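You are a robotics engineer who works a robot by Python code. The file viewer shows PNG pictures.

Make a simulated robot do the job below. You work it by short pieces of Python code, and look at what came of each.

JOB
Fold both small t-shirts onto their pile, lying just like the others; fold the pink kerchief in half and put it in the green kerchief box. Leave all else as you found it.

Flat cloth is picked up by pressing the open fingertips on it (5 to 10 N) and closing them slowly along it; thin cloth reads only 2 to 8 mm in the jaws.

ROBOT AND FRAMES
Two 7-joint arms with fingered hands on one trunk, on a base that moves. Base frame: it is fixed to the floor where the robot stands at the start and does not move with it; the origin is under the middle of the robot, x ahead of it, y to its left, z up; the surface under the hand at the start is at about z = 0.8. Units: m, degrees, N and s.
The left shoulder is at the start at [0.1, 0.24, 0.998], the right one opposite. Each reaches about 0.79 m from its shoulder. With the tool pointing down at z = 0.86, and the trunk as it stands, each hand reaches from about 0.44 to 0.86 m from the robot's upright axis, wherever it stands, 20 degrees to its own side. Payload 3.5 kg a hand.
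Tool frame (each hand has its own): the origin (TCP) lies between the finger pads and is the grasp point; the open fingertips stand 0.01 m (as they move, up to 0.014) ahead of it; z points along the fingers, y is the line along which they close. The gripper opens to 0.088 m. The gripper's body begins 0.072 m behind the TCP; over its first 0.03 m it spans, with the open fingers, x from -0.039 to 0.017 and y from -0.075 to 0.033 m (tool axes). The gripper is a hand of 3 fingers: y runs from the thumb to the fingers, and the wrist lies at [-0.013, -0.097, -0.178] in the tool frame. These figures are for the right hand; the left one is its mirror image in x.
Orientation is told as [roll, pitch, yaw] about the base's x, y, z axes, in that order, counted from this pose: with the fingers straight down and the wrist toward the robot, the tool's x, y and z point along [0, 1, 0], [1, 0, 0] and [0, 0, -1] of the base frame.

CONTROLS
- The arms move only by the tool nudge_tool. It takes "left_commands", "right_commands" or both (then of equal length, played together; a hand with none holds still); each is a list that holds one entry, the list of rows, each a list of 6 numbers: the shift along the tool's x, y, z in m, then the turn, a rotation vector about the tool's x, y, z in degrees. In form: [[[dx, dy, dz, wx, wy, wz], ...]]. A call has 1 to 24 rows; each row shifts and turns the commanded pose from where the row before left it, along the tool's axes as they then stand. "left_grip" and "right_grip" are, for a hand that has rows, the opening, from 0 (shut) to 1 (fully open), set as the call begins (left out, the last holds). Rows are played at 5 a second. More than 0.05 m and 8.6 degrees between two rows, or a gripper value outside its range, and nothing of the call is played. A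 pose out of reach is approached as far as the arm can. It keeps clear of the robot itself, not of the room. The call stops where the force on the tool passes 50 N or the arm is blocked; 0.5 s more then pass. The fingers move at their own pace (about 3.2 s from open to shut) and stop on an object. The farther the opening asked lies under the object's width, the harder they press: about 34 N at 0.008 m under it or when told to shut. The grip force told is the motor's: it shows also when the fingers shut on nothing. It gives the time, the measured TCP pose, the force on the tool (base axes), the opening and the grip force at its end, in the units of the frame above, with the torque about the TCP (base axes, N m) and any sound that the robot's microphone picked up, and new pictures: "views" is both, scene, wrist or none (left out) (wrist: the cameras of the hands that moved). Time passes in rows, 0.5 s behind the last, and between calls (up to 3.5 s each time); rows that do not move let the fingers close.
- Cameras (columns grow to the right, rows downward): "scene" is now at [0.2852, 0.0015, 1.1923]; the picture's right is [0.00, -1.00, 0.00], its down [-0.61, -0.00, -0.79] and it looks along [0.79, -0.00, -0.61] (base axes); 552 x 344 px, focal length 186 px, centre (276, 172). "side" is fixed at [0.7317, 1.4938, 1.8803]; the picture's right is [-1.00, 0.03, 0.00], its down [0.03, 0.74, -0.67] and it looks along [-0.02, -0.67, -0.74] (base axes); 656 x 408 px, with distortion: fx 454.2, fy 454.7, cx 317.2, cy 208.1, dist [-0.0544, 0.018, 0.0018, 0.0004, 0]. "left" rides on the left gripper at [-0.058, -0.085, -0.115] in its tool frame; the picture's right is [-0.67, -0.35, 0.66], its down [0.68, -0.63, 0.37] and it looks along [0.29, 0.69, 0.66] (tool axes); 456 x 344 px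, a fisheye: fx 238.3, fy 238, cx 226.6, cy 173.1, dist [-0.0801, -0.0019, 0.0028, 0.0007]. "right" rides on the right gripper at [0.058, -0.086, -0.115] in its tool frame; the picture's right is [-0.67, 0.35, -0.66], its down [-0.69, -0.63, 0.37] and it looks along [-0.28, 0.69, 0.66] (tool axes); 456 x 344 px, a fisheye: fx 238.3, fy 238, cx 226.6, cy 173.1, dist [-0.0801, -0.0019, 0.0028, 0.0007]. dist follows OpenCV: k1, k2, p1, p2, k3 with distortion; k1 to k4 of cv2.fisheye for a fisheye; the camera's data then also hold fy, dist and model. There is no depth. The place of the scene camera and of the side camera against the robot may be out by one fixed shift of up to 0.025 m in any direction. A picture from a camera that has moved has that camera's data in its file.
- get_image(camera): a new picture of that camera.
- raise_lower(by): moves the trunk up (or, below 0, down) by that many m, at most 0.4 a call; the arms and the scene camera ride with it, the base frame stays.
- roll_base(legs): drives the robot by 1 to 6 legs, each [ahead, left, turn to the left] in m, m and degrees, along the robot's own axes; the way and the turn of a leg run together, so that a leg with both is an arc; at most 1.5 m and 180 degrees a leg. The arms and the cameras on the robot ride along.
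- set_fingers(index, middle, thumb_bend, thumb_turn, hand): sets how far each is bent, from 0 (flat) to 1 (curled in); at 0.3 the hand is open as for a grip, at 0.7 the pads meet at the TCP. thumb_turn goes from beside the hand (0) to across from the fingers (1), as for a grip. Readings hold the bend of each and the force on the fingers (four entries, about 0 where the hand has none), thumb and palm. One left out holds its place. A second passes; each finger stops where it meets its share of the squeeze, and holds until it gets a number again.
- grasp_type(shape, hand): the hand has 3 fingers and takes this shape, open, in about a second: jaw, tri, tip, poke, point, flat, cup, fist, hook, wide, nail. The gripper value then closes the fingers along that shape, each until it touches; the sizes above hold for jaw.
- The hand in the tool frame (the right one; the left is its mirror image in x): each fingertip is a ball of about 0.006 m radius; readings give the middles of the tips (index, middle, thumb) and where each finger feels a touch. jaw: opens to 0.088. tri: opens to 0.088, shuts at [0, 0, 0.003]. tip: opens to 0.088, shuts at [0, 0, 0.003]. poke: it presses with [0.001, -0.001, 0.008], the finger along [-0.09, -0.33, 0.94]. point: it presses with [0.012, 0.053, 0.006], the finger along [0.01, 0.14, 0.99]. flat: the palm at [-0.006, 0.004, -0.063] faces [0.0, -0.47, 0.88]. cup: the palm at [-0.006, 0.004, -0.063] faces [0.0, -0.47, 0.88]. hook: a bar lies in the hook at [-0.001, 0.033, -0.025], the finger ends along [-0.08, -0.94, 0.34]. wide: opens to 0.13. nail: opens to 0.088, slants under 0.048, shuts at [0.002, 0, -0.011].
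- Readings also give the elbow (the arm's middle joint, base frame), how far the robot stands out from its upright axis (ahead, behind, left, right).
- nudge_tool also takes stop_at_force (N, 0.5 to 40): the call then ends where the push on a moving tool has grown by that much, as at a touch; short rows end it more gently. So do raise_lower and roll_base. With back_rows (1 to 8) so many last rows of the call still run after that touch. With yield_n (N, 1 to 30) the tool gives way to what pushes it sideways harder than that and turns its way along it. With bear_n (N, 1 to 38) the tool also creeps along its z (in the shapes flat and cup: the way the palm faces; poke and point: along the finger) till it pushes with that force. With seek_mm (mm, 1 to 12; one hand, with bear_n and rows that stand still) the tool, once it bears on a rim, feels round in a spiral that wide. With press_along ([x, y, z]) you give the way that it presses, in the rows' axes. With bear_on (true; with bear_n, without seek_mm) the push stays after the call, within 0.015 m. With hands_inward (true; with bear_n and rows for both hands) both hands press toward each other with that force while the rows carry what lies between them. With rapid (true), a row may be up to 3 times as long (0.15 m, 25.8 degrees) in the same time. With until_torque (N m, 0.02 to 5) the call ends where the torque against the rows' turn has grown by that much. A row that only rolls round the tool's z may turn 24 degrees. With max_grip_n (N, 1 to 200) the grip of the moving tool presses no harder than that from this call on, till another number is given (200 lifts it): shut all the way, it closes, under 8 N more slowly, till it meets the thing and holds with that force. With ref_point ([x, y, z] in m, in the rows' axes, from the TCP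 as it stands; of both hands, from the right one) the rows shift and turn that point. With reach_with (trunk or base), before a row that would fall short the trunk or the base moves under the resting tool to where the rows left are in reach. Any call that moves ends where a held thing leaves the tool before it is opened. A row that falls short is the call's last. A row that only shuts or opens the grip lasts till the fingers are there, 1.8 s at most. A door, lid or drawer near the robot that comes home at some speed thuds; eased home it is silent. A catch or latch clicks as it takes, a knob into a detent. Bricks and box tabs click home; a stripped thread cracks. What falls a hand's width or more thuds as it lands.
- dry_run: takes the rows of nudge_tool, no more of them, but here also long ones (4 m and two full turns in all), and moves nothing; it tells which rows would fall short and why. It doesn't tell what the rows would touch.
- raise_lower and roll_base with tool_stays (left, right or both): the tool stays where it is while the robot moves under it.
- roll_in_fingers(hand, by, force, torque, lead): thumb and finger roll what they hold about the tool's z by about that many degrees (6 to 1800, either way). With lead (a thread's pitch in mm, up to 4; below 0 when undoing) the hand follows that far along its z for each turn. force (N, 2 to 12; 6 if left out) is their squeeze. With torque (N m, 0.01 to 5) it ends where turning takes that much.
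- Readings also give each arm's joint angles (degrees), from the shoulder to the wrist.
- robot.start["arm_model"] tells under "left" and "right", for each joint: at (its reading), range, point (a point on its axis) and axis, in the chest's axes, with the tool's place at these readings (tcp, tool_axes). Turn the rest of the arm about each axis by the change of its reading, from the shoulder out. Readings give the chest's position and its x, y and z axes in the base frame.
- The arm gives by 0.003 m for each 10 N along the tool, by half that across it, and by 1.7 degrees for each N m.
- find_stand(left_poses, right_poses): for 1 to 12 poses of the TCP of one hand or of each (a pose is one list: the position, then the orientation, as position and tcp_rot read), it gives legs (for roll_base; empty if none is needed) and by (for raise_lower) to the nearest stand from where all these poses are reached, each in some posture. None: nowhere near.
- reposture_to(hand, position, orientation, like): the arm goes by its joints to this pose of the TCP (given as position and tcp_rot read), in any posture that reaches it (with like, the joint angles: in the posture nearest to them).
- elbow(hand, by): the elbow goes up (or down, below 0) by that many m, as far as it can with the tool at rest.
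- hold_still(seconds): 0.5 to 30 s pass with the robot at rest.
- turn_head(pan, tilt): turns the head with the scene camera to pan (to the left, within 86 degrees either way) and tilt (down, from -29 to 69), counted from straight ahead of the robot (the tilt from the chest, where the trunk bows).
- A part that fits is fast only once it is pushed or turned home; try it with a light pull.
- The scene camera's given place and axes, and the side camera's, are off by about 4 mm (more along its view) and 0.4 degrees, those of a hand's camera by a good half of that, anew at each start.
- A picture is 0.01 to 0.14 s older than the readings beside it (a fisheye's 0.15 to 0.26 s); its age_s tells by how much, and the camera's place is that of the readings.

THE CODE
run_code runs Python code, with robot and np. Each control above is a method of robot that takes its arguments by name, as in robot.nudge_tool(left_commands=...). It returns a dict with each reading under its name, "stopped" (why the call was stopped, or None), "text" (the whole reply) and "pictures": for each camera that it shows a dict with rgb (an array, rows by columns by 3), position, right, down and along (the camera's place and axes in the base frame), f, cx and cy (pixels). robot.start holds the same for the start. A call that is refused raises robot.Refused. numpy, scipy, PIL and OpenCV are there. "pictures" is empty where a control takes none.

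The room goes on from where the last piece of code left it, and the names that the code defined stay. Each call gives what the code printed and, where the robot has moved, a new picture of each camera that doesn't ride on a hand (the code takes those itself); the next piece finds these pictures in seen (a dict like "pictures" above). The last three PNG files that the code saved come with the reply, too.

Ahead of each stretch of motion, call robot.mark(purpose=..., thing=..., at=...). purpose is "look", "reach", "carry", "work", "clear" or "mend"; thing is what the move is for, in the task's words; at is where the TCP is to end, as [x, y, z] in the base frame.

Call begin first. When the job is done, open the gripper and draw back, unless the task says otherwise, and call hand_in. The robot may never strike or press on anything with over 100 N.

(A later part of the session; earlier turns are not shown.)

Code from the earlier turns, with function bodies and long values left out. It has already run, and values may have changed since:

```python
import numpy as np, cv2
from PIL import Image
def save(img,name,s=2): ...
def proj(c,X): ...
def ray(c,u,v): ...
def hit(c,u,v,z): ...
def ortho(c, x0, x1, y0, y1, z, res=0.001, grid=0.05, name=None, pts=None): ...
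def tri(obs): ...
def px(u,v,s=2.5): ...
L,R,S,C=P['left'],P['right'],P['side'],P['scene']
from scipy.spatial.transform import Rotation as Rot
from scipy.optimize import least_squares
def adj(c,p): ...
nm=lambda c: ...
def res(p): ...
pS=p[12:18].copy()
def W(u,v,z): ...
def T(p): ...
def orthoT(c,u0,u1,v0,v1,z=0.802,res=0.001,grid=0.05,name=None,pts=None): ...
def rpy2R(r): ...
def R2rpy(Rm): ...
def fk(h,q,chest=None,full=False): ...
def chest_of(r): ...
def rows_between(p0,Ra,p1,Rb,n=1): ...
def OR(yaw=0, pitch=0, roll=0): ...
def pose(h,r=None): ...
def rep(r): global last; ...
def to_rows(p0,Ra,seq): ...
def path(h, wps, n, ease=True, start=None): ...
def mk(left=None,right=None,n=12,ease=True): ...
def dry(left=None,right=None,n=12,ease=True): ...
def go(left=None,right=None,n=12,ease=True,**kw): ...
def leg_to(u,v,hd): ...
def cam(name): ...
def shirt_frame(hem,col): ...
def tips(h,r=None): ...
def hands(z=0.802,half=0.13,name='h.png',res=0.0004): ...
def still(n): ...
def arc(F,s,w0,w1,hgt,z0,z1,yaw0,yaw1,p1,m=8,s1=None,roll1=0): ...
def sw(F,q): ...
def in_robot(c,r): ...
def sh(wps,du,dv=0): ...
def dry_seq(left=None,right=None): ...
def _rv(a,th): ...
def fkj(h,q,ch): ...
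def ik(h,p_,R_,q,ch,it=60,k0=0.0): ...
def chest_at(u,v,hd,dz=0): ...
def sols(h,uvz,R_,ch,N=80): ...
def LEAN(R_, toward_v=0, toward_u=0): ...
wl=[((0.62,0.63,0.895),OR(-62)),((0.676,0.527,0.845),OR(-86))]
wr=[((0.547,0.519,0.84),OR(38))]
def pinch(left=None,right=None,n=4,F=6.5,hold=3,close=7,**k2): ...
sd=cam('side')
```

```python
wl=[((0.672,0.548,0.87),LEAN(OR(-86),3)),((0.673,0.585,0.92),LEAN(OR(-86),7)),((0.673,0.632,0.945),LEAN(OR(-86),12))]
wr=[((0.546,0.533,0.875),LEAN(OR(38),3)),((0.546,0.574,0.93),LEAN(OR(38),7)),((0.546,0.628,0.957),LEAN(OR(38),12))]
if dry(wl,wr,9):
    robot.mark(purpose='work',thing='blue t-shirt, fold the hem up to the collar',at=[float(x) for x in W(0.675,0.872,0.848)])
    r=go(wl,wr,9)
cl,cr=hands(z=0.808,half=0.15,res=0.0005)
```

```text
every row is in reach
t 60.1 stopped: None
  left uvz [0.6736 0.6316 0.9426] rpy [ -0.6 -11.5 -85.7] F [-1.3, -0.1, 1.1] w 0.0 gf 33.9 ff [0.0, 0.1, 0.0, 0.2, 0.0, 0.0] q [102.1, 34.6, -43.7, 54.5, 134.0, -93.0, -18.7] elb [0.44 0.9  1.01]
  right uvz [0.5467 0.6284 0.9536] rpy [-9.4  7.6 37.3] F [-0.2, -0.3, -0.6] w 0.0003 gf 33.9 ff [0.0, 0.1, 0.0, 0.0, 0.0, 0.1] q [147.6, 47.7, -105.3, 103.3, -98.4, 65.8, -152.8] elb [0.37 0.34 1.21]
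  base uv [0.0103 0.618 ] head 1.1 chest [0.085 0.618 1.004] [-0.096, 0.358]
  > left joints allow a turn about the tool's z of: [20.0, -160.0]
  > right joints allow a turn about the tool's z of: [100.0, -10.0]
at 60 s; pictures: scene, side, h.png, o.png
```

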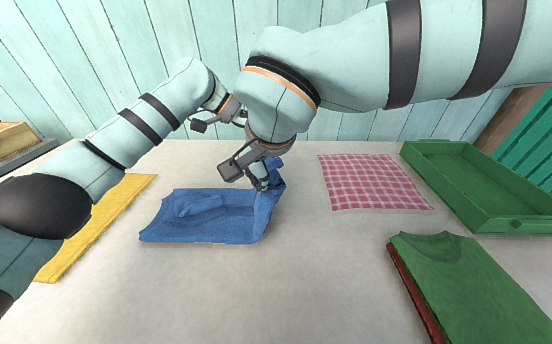

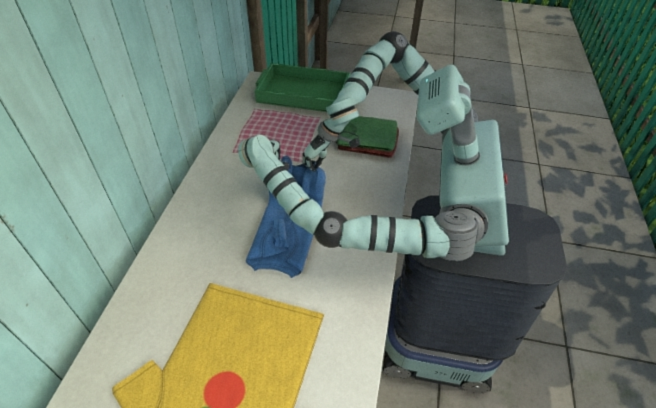

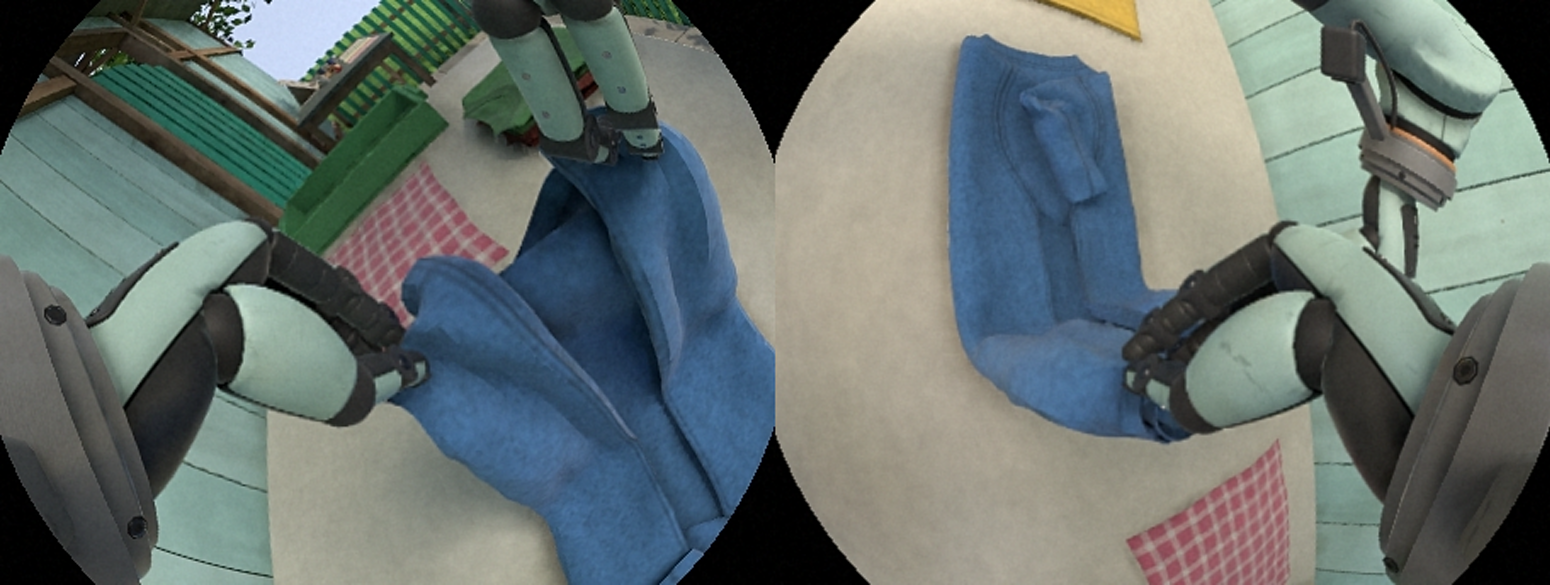

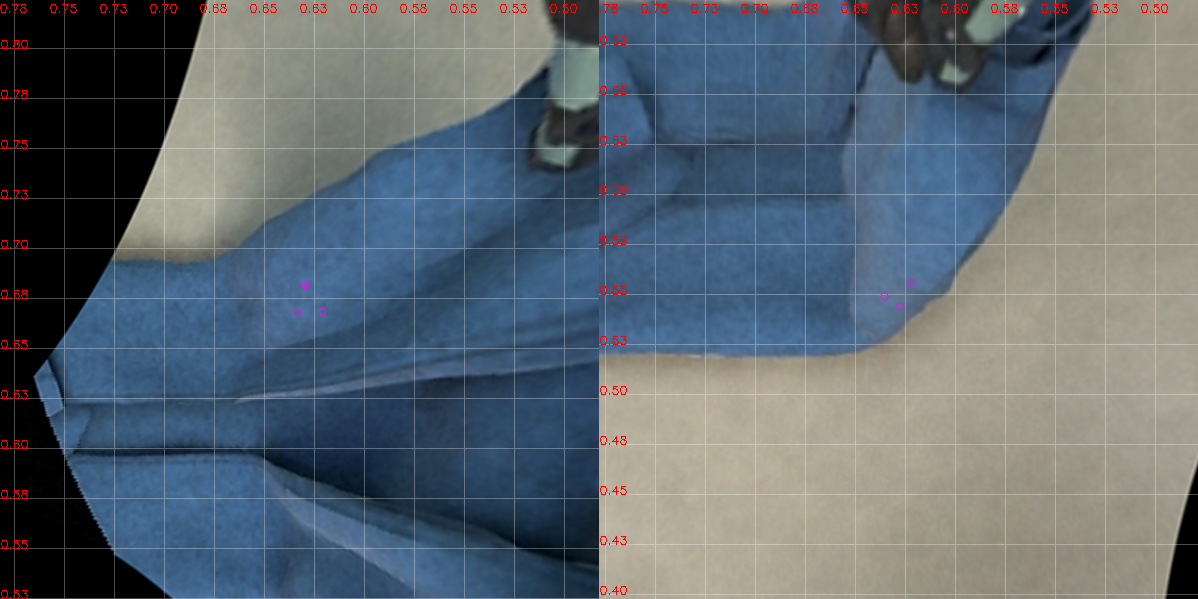

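```python
r=rep(robot.roll_base(legs=[leg_to(0.005,0.768,1.0)]))
wl=[((0.673,0.832,0.915),LEAN(OR(-86),20)),((0.674,0.868,0.852),LEAN(OR(-86),28))]
wr=[((0.546,0.84,0.922),LEAN(OR(38),20)),((0.546,0.88,0.852),LEAN(OR(38),28))]
if dry(wl,wr,8): r=go(wl,wr,8)
cl,cr=hands(z=0.82,half=0.15,res=0.0005)
sd=cam('side'); sc=cam('scene')
Image.fromarray(np.hstack([orthoT(sd,0.45,0.8,0.6,1.05,res=0.0006),orthoT(sc,0.45,0.8,0.6,1.05,res=0.0006)])).save('s.png')
```

```text
t 62.1 stopped: None
  left uvz [0.6692 0.7801 0.9425] rpy [ -0.6 -11.5 -85.9] F [-0.3, 0.7, -0.5] w 0.0 gf 33.9 ff [0.1, 0.0, 0.0, 0.0, 0.1, 0.1] q [102.1, 34.6, -43.7, 54.6, 134.0, -93.0, -18.7] elb [0.44 1.05 1.01]
  right uvz [0.5423 0.7773 0.9531] rpy [-9.5  7.7 37.1] F [-1.2, -1.2, 0.9] w 0.0003 gf 33.7 ff [0.0, 0.0, 0.0, 0.0, 0.0, 0.0] q [147.6, 47.6, -105.3, 103.2, -98.4, 65.9, -152.9] elb [0.37 0.49 1.21]
  base uv [0.0012 0.7671] head 0.7 chest [0.081 0.769 1.004] [-0.096, 0.358]
every row is in reach
t 64.9 stopped: None
  left uvz [0.6739 0.8686 0.8517] rpy [ -2.3 -28.  -85.4] F [2.6, -1.8, -0.5] w 0.0 gf 33.8 ff [0.1, 0.0, 0.1, 0.1, 0.0, 0.0] q [80.3, 40.0, -30.2, 57.4, 141.5, -90.2, -38.4] elb [0.4  1.11 0.92]
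  right uvz [0.5464 0.8809 0.8516] rpy [-22.8  17.   34.5] F [-1.5, 1.8, 2.4] w 0.0 gf 34.1 ff [0.1, 0.0, 0.1, 0.1, 0.1, 0.0] q [142.5, 14.2, -110.2, 77.5, -99.9, 74.1, -155.7] elb [0.38 0.65 1.16]
  base uv [0.0011 0.7671] head 0.7 chest [0.08  0.77  1.004] [-0.096, 0.358]
  > left joints allow a turn about the tool's z of: [30.0, -190.0]
  > right joints allow a turn about the tool's z of: [0.0, -10.0]
at 65 s; pictures: scene, side, h.png, o.png, s.png
```

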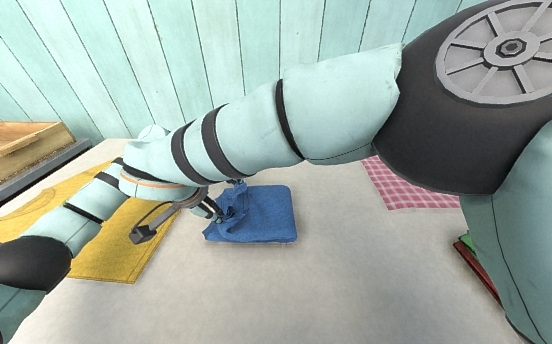

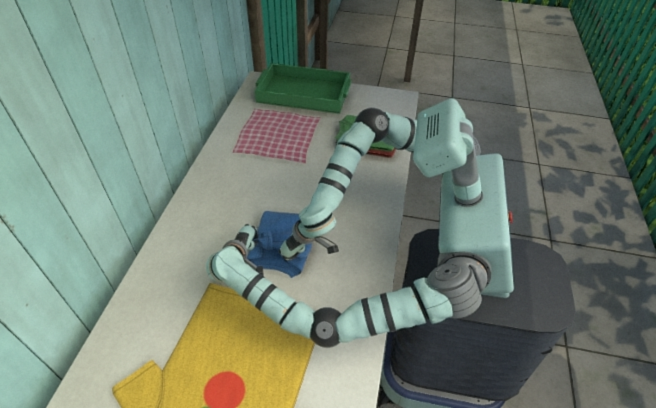

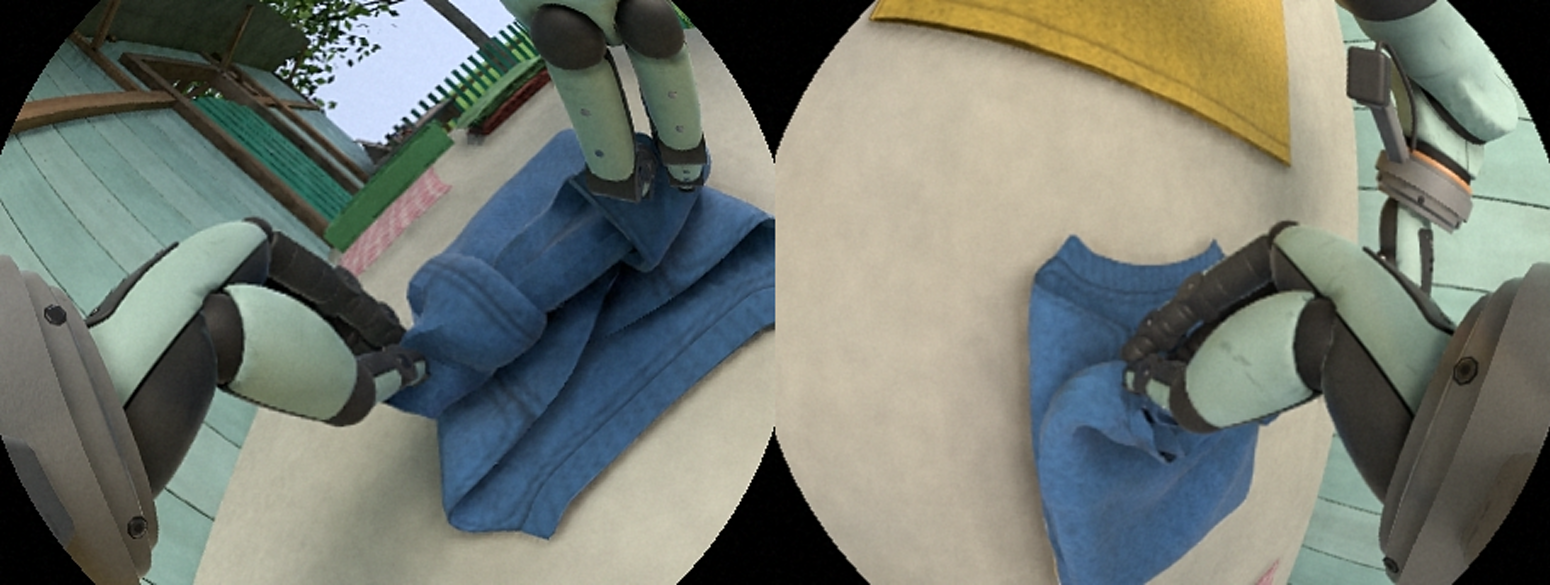

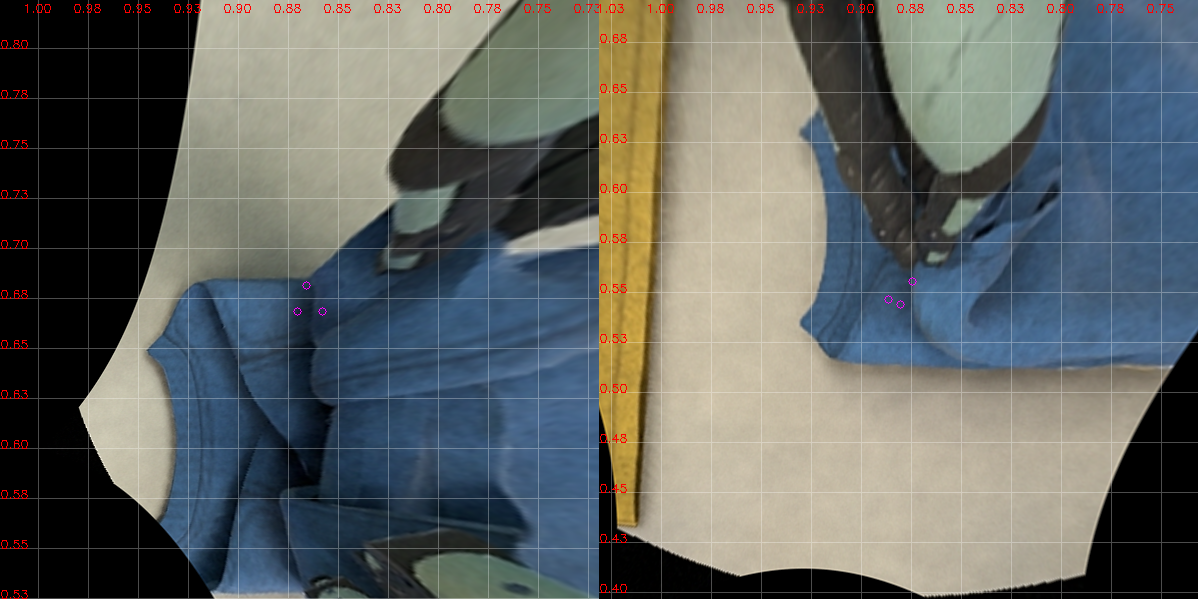

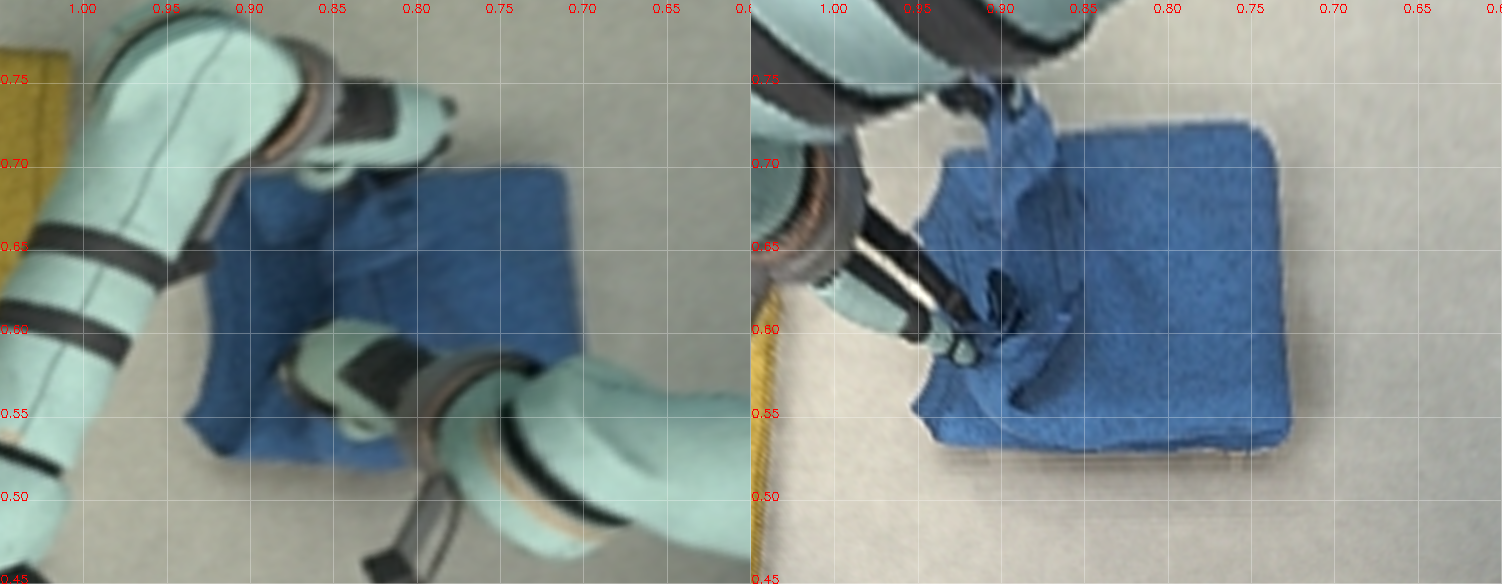

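```python
robot.mark(purpose='clear',thing='blue t-shirt',at=[float(x) for x in W(0.674,0.89,0.865)])
wl=[((0.674,0.871,0.853),LEAN(OR(-86),28),2),((0.674,0.888,0.862),LEAN(OR(-86),26),4)]
wr=[((0.546,0.883,0.853),LEAN(OR(38),27),2),((0.546,0.898,0.862),LEAN(OR(38),22),4)]
if dry(wl,wr,6,False): r=go(wl,wr,6,False,left_grip=0.38,right_grip=0.38)
cl,cr=hands(z=0.82,half=0.15,res=0.0005)
sd=cam('side'); sc=cam('scene')
save(sc['rgb'][160:260,180:320],'s.png',9)
```

```text
every row is in reach
t 67.2 stopped: None
  left uvz [0.6744 0.8877 0.8631] rpy [ -1.9 -25.9 -85.5] F [-0.5, -1.6, -0.1] w 0.0355 gf 0.1 ff [0.0, 0.0, 0.0, 0.1, 0.1, 0.1] q [81.5, 42.3, -30.4, 57.2, 142.5, -93.2, -36.5] elb [0.4  1.12 0.93]
  right uvz [0.5446 0.8965 0.8625] rpy [-17.7  13.3  35.8] F [-0.7, 1.3, 1.8] w 0.0352 gf 0.0 ff [0.1, 0.0, 0.0, 0.0, 0.1, 0.0] q [142.2, 16.4, -107.5, 79.1, -100.6, 70.5, -151.3] elb [0.39 0.64 1.16]
  base uv [0.0011 0.767 ] head 0.7 chest [0.08  0.77  1.004] [-0.096, 0.358]
  > left joints allow a turn about the tool's z of: [20.0, -190.0]
  > right joints allow a turn about the tool's z of: [10.0, -10.0]
at 67 s; pictures: scene, side, h.png, o.png, s.png
```

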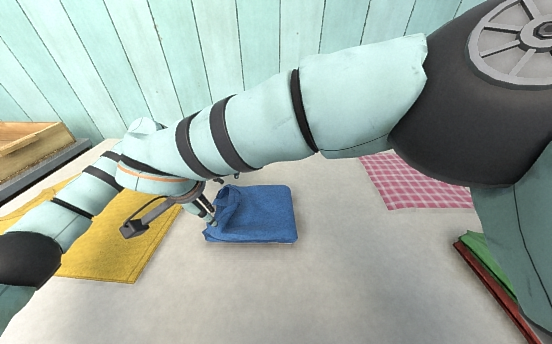

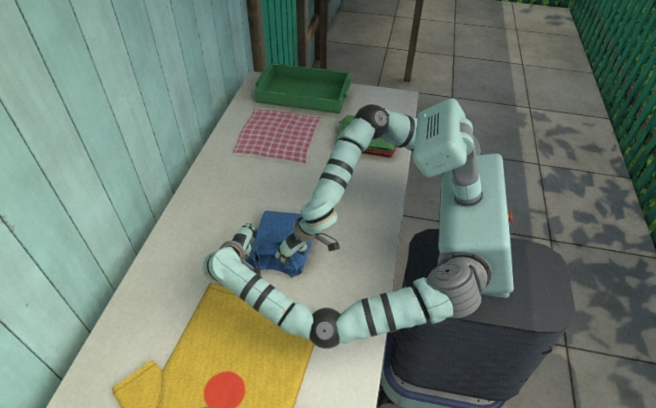

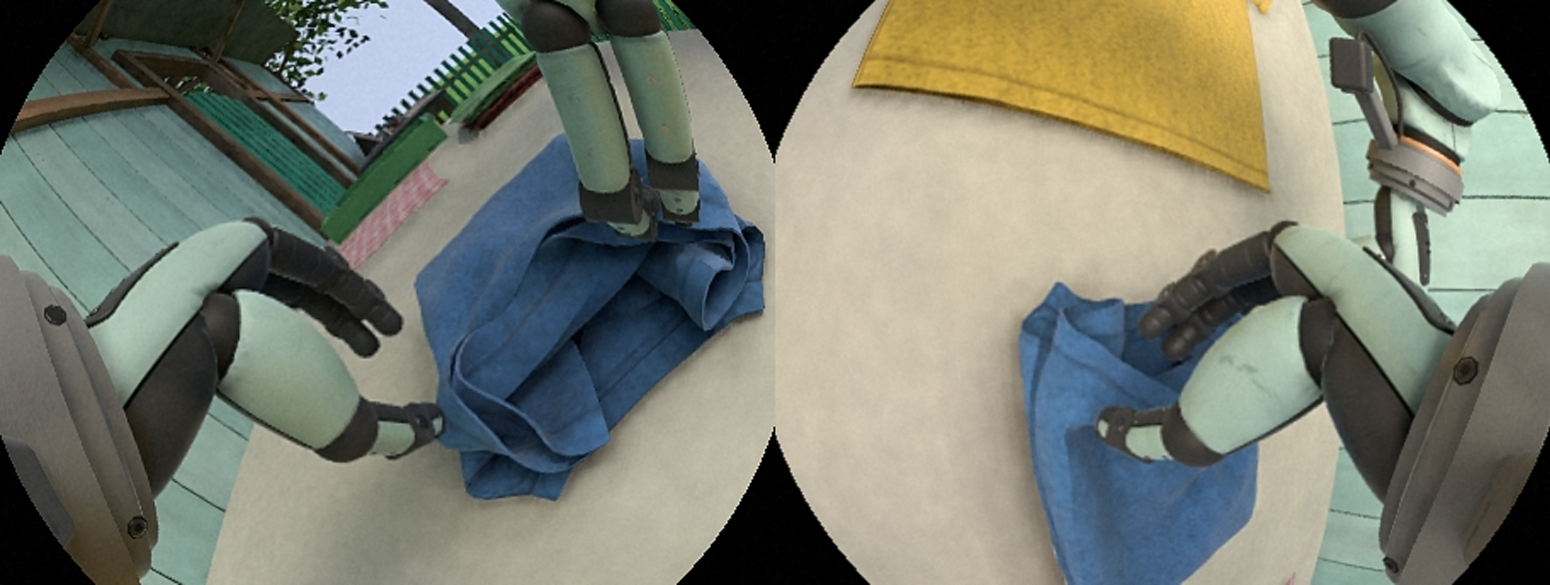

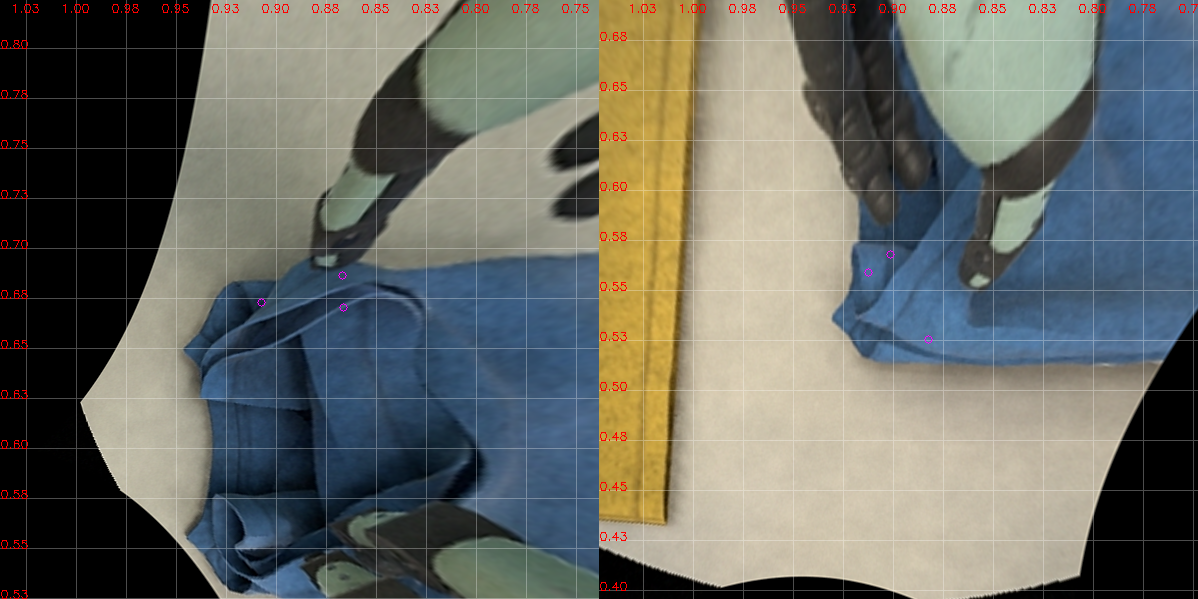

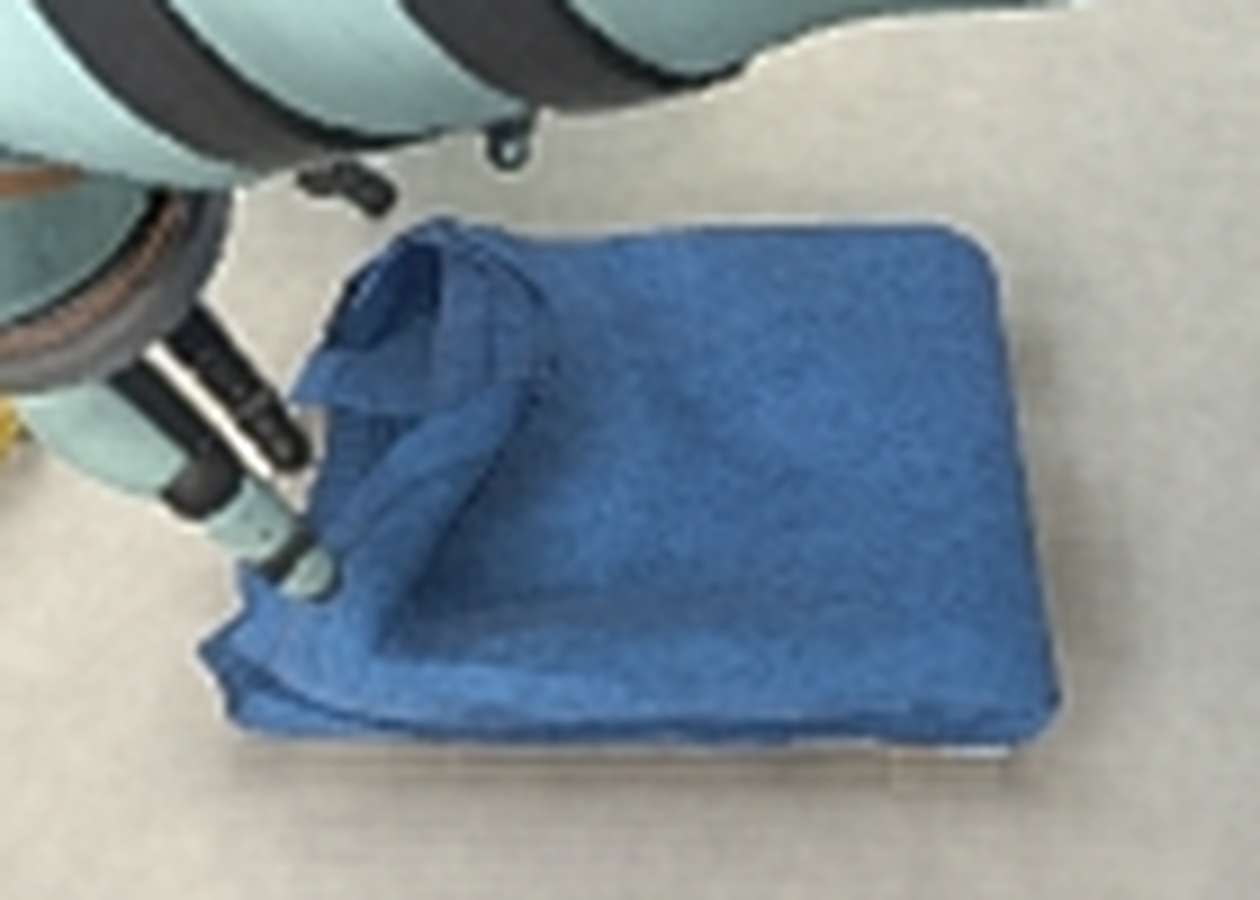

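```python
def adjc(c,p):
    c=dict(c); Rc=np.stack([c['right'],c['down'],c['along']],1)
    c['position']=c['position']+Rc@p[:3]; Rn=Rc@Rot.from_rotvec(p[3:]).as_matrix()
    c['right'],c['down'],c['along']=Rn.T; return c
save(sc['rgb'][140:300,60:500],'s.png',3.5)
save(cl['rgb'][100:320,220:456],'h.png',5)
```

```text
at 67 s; pictures: s.png, h.png
```

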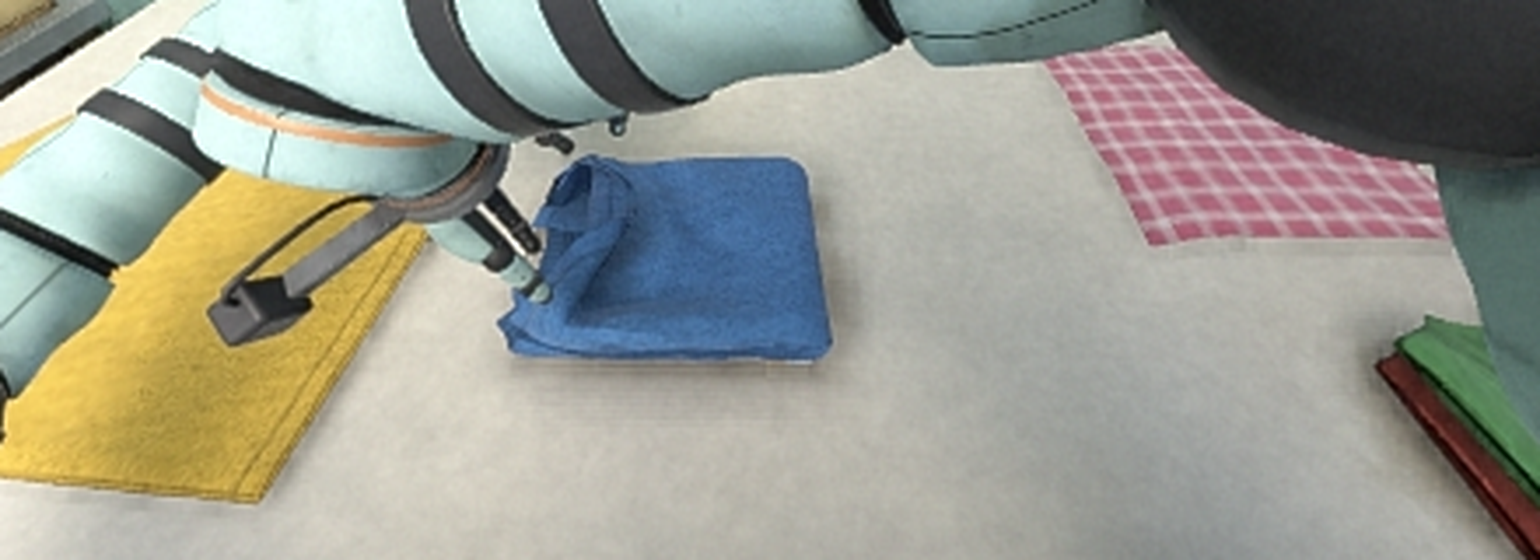

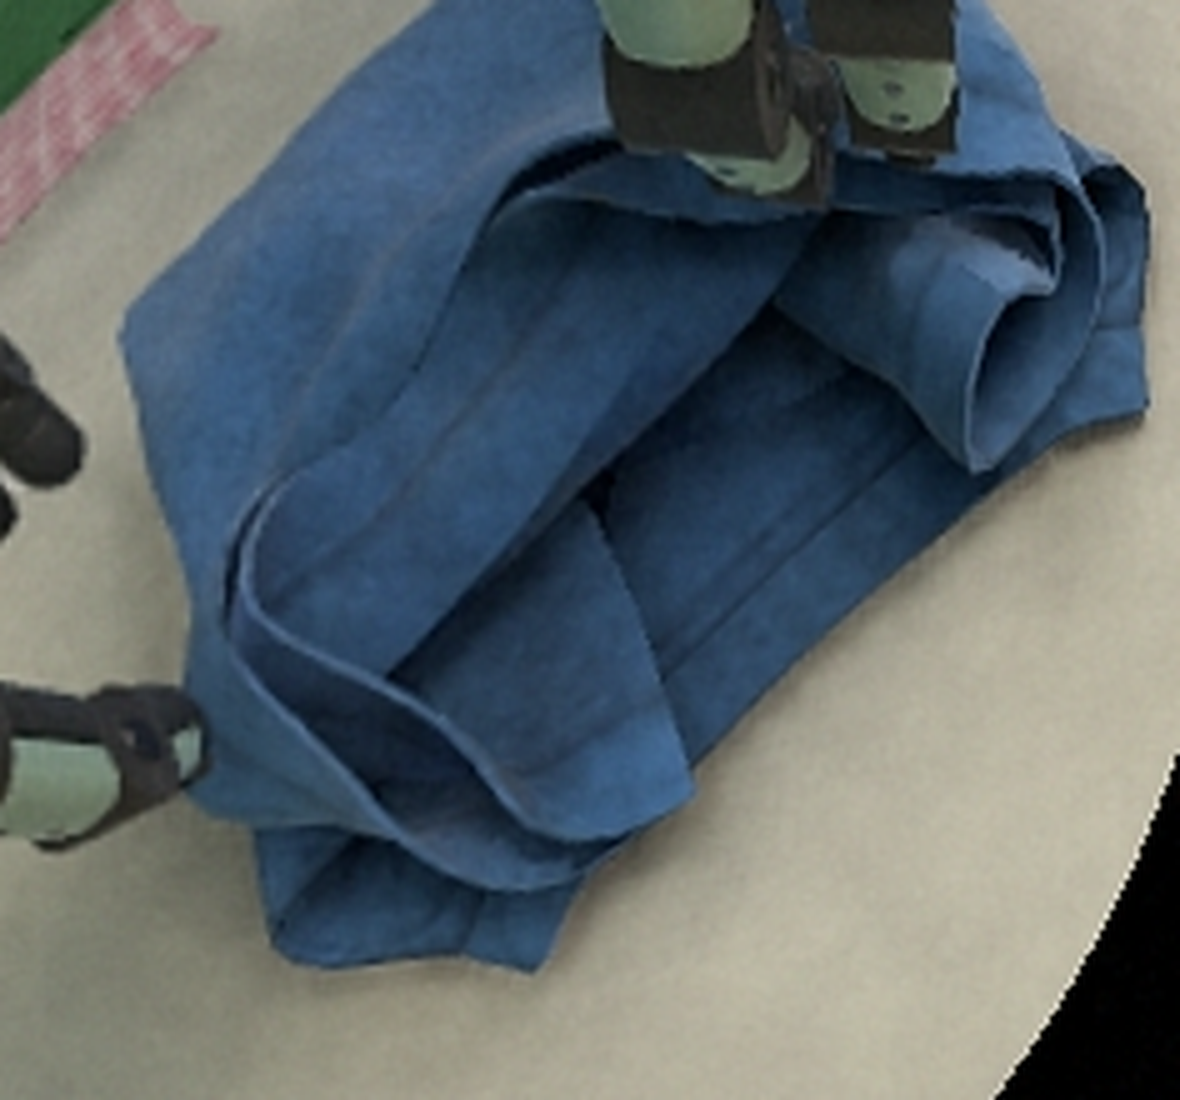

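```python
def cp(u,v,s,x0,y0): return ((u+.5)/s-.5+x0,(v+.5)/s-.5+y0)
obs=[(sc,cp(1148,245,3.5,60,140),np.array([0.7227,0.2816,0.802])),(sc,cp(262,503,3.5,60,140),W(0.433,1.025,0.803)),(sc,cp(498,322,3.5,60,140),W(0.543,0.94,0.803)),
 (C,px(492,384),np.array([0.8915,0.2941,0.802])),(C,px(555,355),np.array([0.9864,0.2143,0.802])),(C,px(611,534),np.array([0.587,0.0758,0.83])),(C,px(683,549),np.array([0.5781,-0.007,0.803])),
 (sc,cp(617,124,3.5,60,140),tips('left')[0]*0.5+tips('left')[1]*0.5),(sc,cp(540,293,3.5,60,140),tips('right')[2]),(C,px(757,688),tips('right',robot.start)[2])]
f=lambda p:np.r_[np.concatenate([proj(adjc(c,p),X)-uv for c,uv,X in obs]),p[:3]/0.015,np.degrees(p[3:])/0.4]
s_=least_squares(f,np.zeros(6),loss='soft_l1'); pSc=s_.x; print(pSc[:3],np.degrees(pSc[3:]),f(pSc)[:-6].round(1))
def cam(name):
    c=robot.get_image(camera=name)['pictures'][name]
    return adj(c,pS) if name=='side' else adjc(c,pSc) if name=='scene' else c
sc=cam('scene')
for a,b in[((440,220),(240,640)),((555,340),(420,360)),((295,400),(692,795)),((500,420),(560,195))]:
    X,e=tri([(sc,)+cp(*a,9,180,160),(cl,)+cp(*b,5,220,100)]); print(T(X).round(3),e)
```

```text
[ 0.01982428  0.00235983 -0.0016201 ] [-0.33799738 -0.30390436 -0.14020329] [ 0.  -0.4  0.1 -0.1 -3.3  1.6 -0.3  0.3  0.8 -0.1 -5.2 -2.9 -0.7  1.
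  0.5  0.3  1.6  0.1  0.3 -0.2]
[0.667 0.89  0.845] [array([-0.2,  0.9]), array([-3.8, -0.3])]
[0.628 0.85  0.836] [array([-0.2,  0.5]), array([-1.6, -0.1])]
[0.628 0.931 0.81 ] [array([-0.2,  0.3]), array([-1.2, -0.1])]
[0.593 0.857 0.843] [array([ 0.1, -0.3]), array([0.8, 0. ])]
at 67 s; pictures: none, as the robot has not moved
```

```python
wl=[((0.665,0.885,0.895),OR(-86,-10)),((0.63,0.85,0.895),OR(-88,15)),((0.616,0.84,0.852),OR(-88,25))]
wr=[((0.543,0.885,0.895),LEAN(OR(33),14)),((0.535,0.78,0.91),OR(10)),((0.53,0.67,0.90),OR(-15))]
if dry(wl,wr,13):
    robot.mark(purpose='mend',thing='blue t-shirt, smooth the turned-back hem',at=[float(x) for x in W(0.616,0.95,0.842)])
    r=go(wl,wr,13,left_grip=0.68,right_grip=0.45)
print(T(tips('left')))
cl,cr=hands(z=0.82,half=0.15,res=0.0005)
```

```text
every row is in reach
t 71.1 stopped: None
  left uvz [0.6159 0.8396 0.851 ] rpy [  0.3  25.  -88. ] F [-3.0, -1.9, -0.5] w 0.058 gf 0.1 ff [0.0, 0.1, 0.1, 0.1, 0.0, 0.0] q [103.1, 38.4, -62.0, 71.4, 127.4, -108.7, 1.1] elb [0.43 1.06 1.01]
  right uvz [0.5316 0.6704 0.8992] rpy [  0.3  -0.2 -14.5] F [-0.1, 0.5, 0.4] w 0.0398 gf 0.0 ff [0.0, 0.0, 0.0, 0.0, 0.0, 0.1] q [151.0, 56.2, -118.7, 123.4, -122.0, 77.7, -90.1] elb [0.35 0.44 1.22]
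  base uv [0.0011 0.767 ] head 0.7 chest [0.08  0.768 1.004] [-0.096, 0.358]
  > left joints allow a turn about the tool's z of: [40.0, -110.0]
  > right joints allow a turn about the tool's z of: [290.0, -60.0]
[[0.61136192 0.8089087  0.83364416]
 [0.62677691 0.80877199 0.83319789]
 [0.61459773 0.87373539 0.8646064 ]]
at 71 s; pictures: scene, side, h.png, o.png
```

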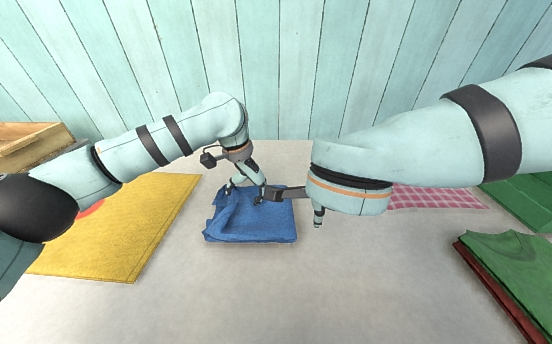

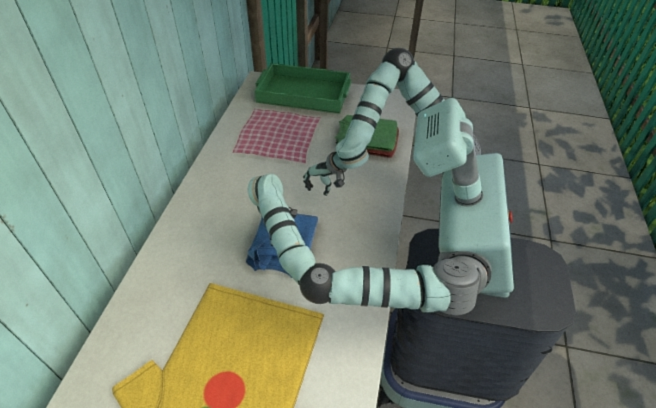

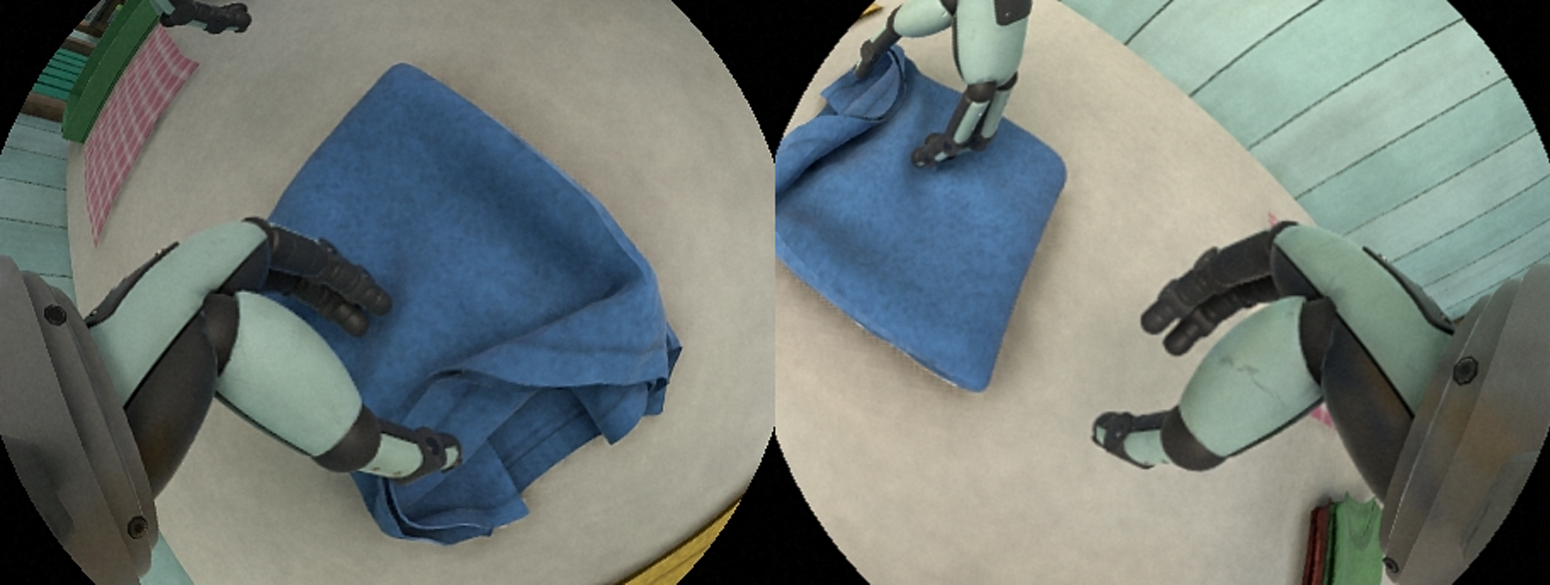

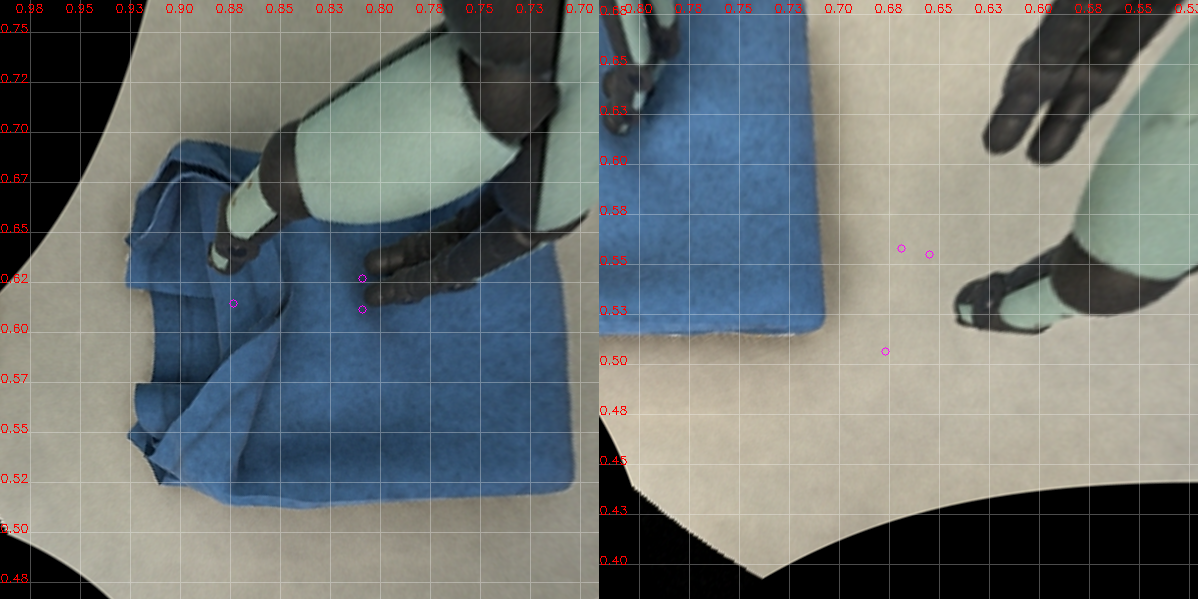

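```python
wl=[((0.616,0.856,0.8455),OR(-88,25)),((0.616,0.895,0.846),OR(-88,25)),((0.616,0.93,0.843),OR(-88,24)),((0.616,0.958,0.836),OR(-88,22))]
if dry(wl,None,10,False): r=go(wl,None,10,False)
cl,cr=hands(z=0.82,half=0.15,res=0.0005)
sc=cam('scene'); save(sc['rgb'][160:260,180:320],'s.png',9)
```

```text
every row is in reach
t 74.0 stopped: None
  left uvz [0.6158 0.9586 0.8362] rpy [  0.2  22.  -88.1] F [-2.2, -1.6, -0.1] w 0.0582 gf 0.0 ff [0.0, 0.1, 0.0, 0.0, 0.1, 0.1] q [93.2, 54.8, -56.2, 79.5, 129.8, -107.9, -9.5] elb [0.4  1.15 1.  ]
  right uvz [0.5314 0.6707 0.8998] rpy [  0.3  -0.2 -14.5] F [0.1, 0.1, 0.5] w 0.0398 gf 0.1 ff [0.1, 0.0, 0.0, 0.0, 0.1, 0.1] q [151.0, 56.2, -118.6, 123.4, -122.0, 77.7, -90.2] elb [0.35 0.44 1.22]
  base uv [0.0011 0.767 ] head 0.7 chest [0.08  0.769 1.004] [-0.096, 0.358]
  > left joints allow a turn about the tool's z of: [40.0, -170.0]
at 74 s; pictures: scene, side, h.png, o.png, s.png
```

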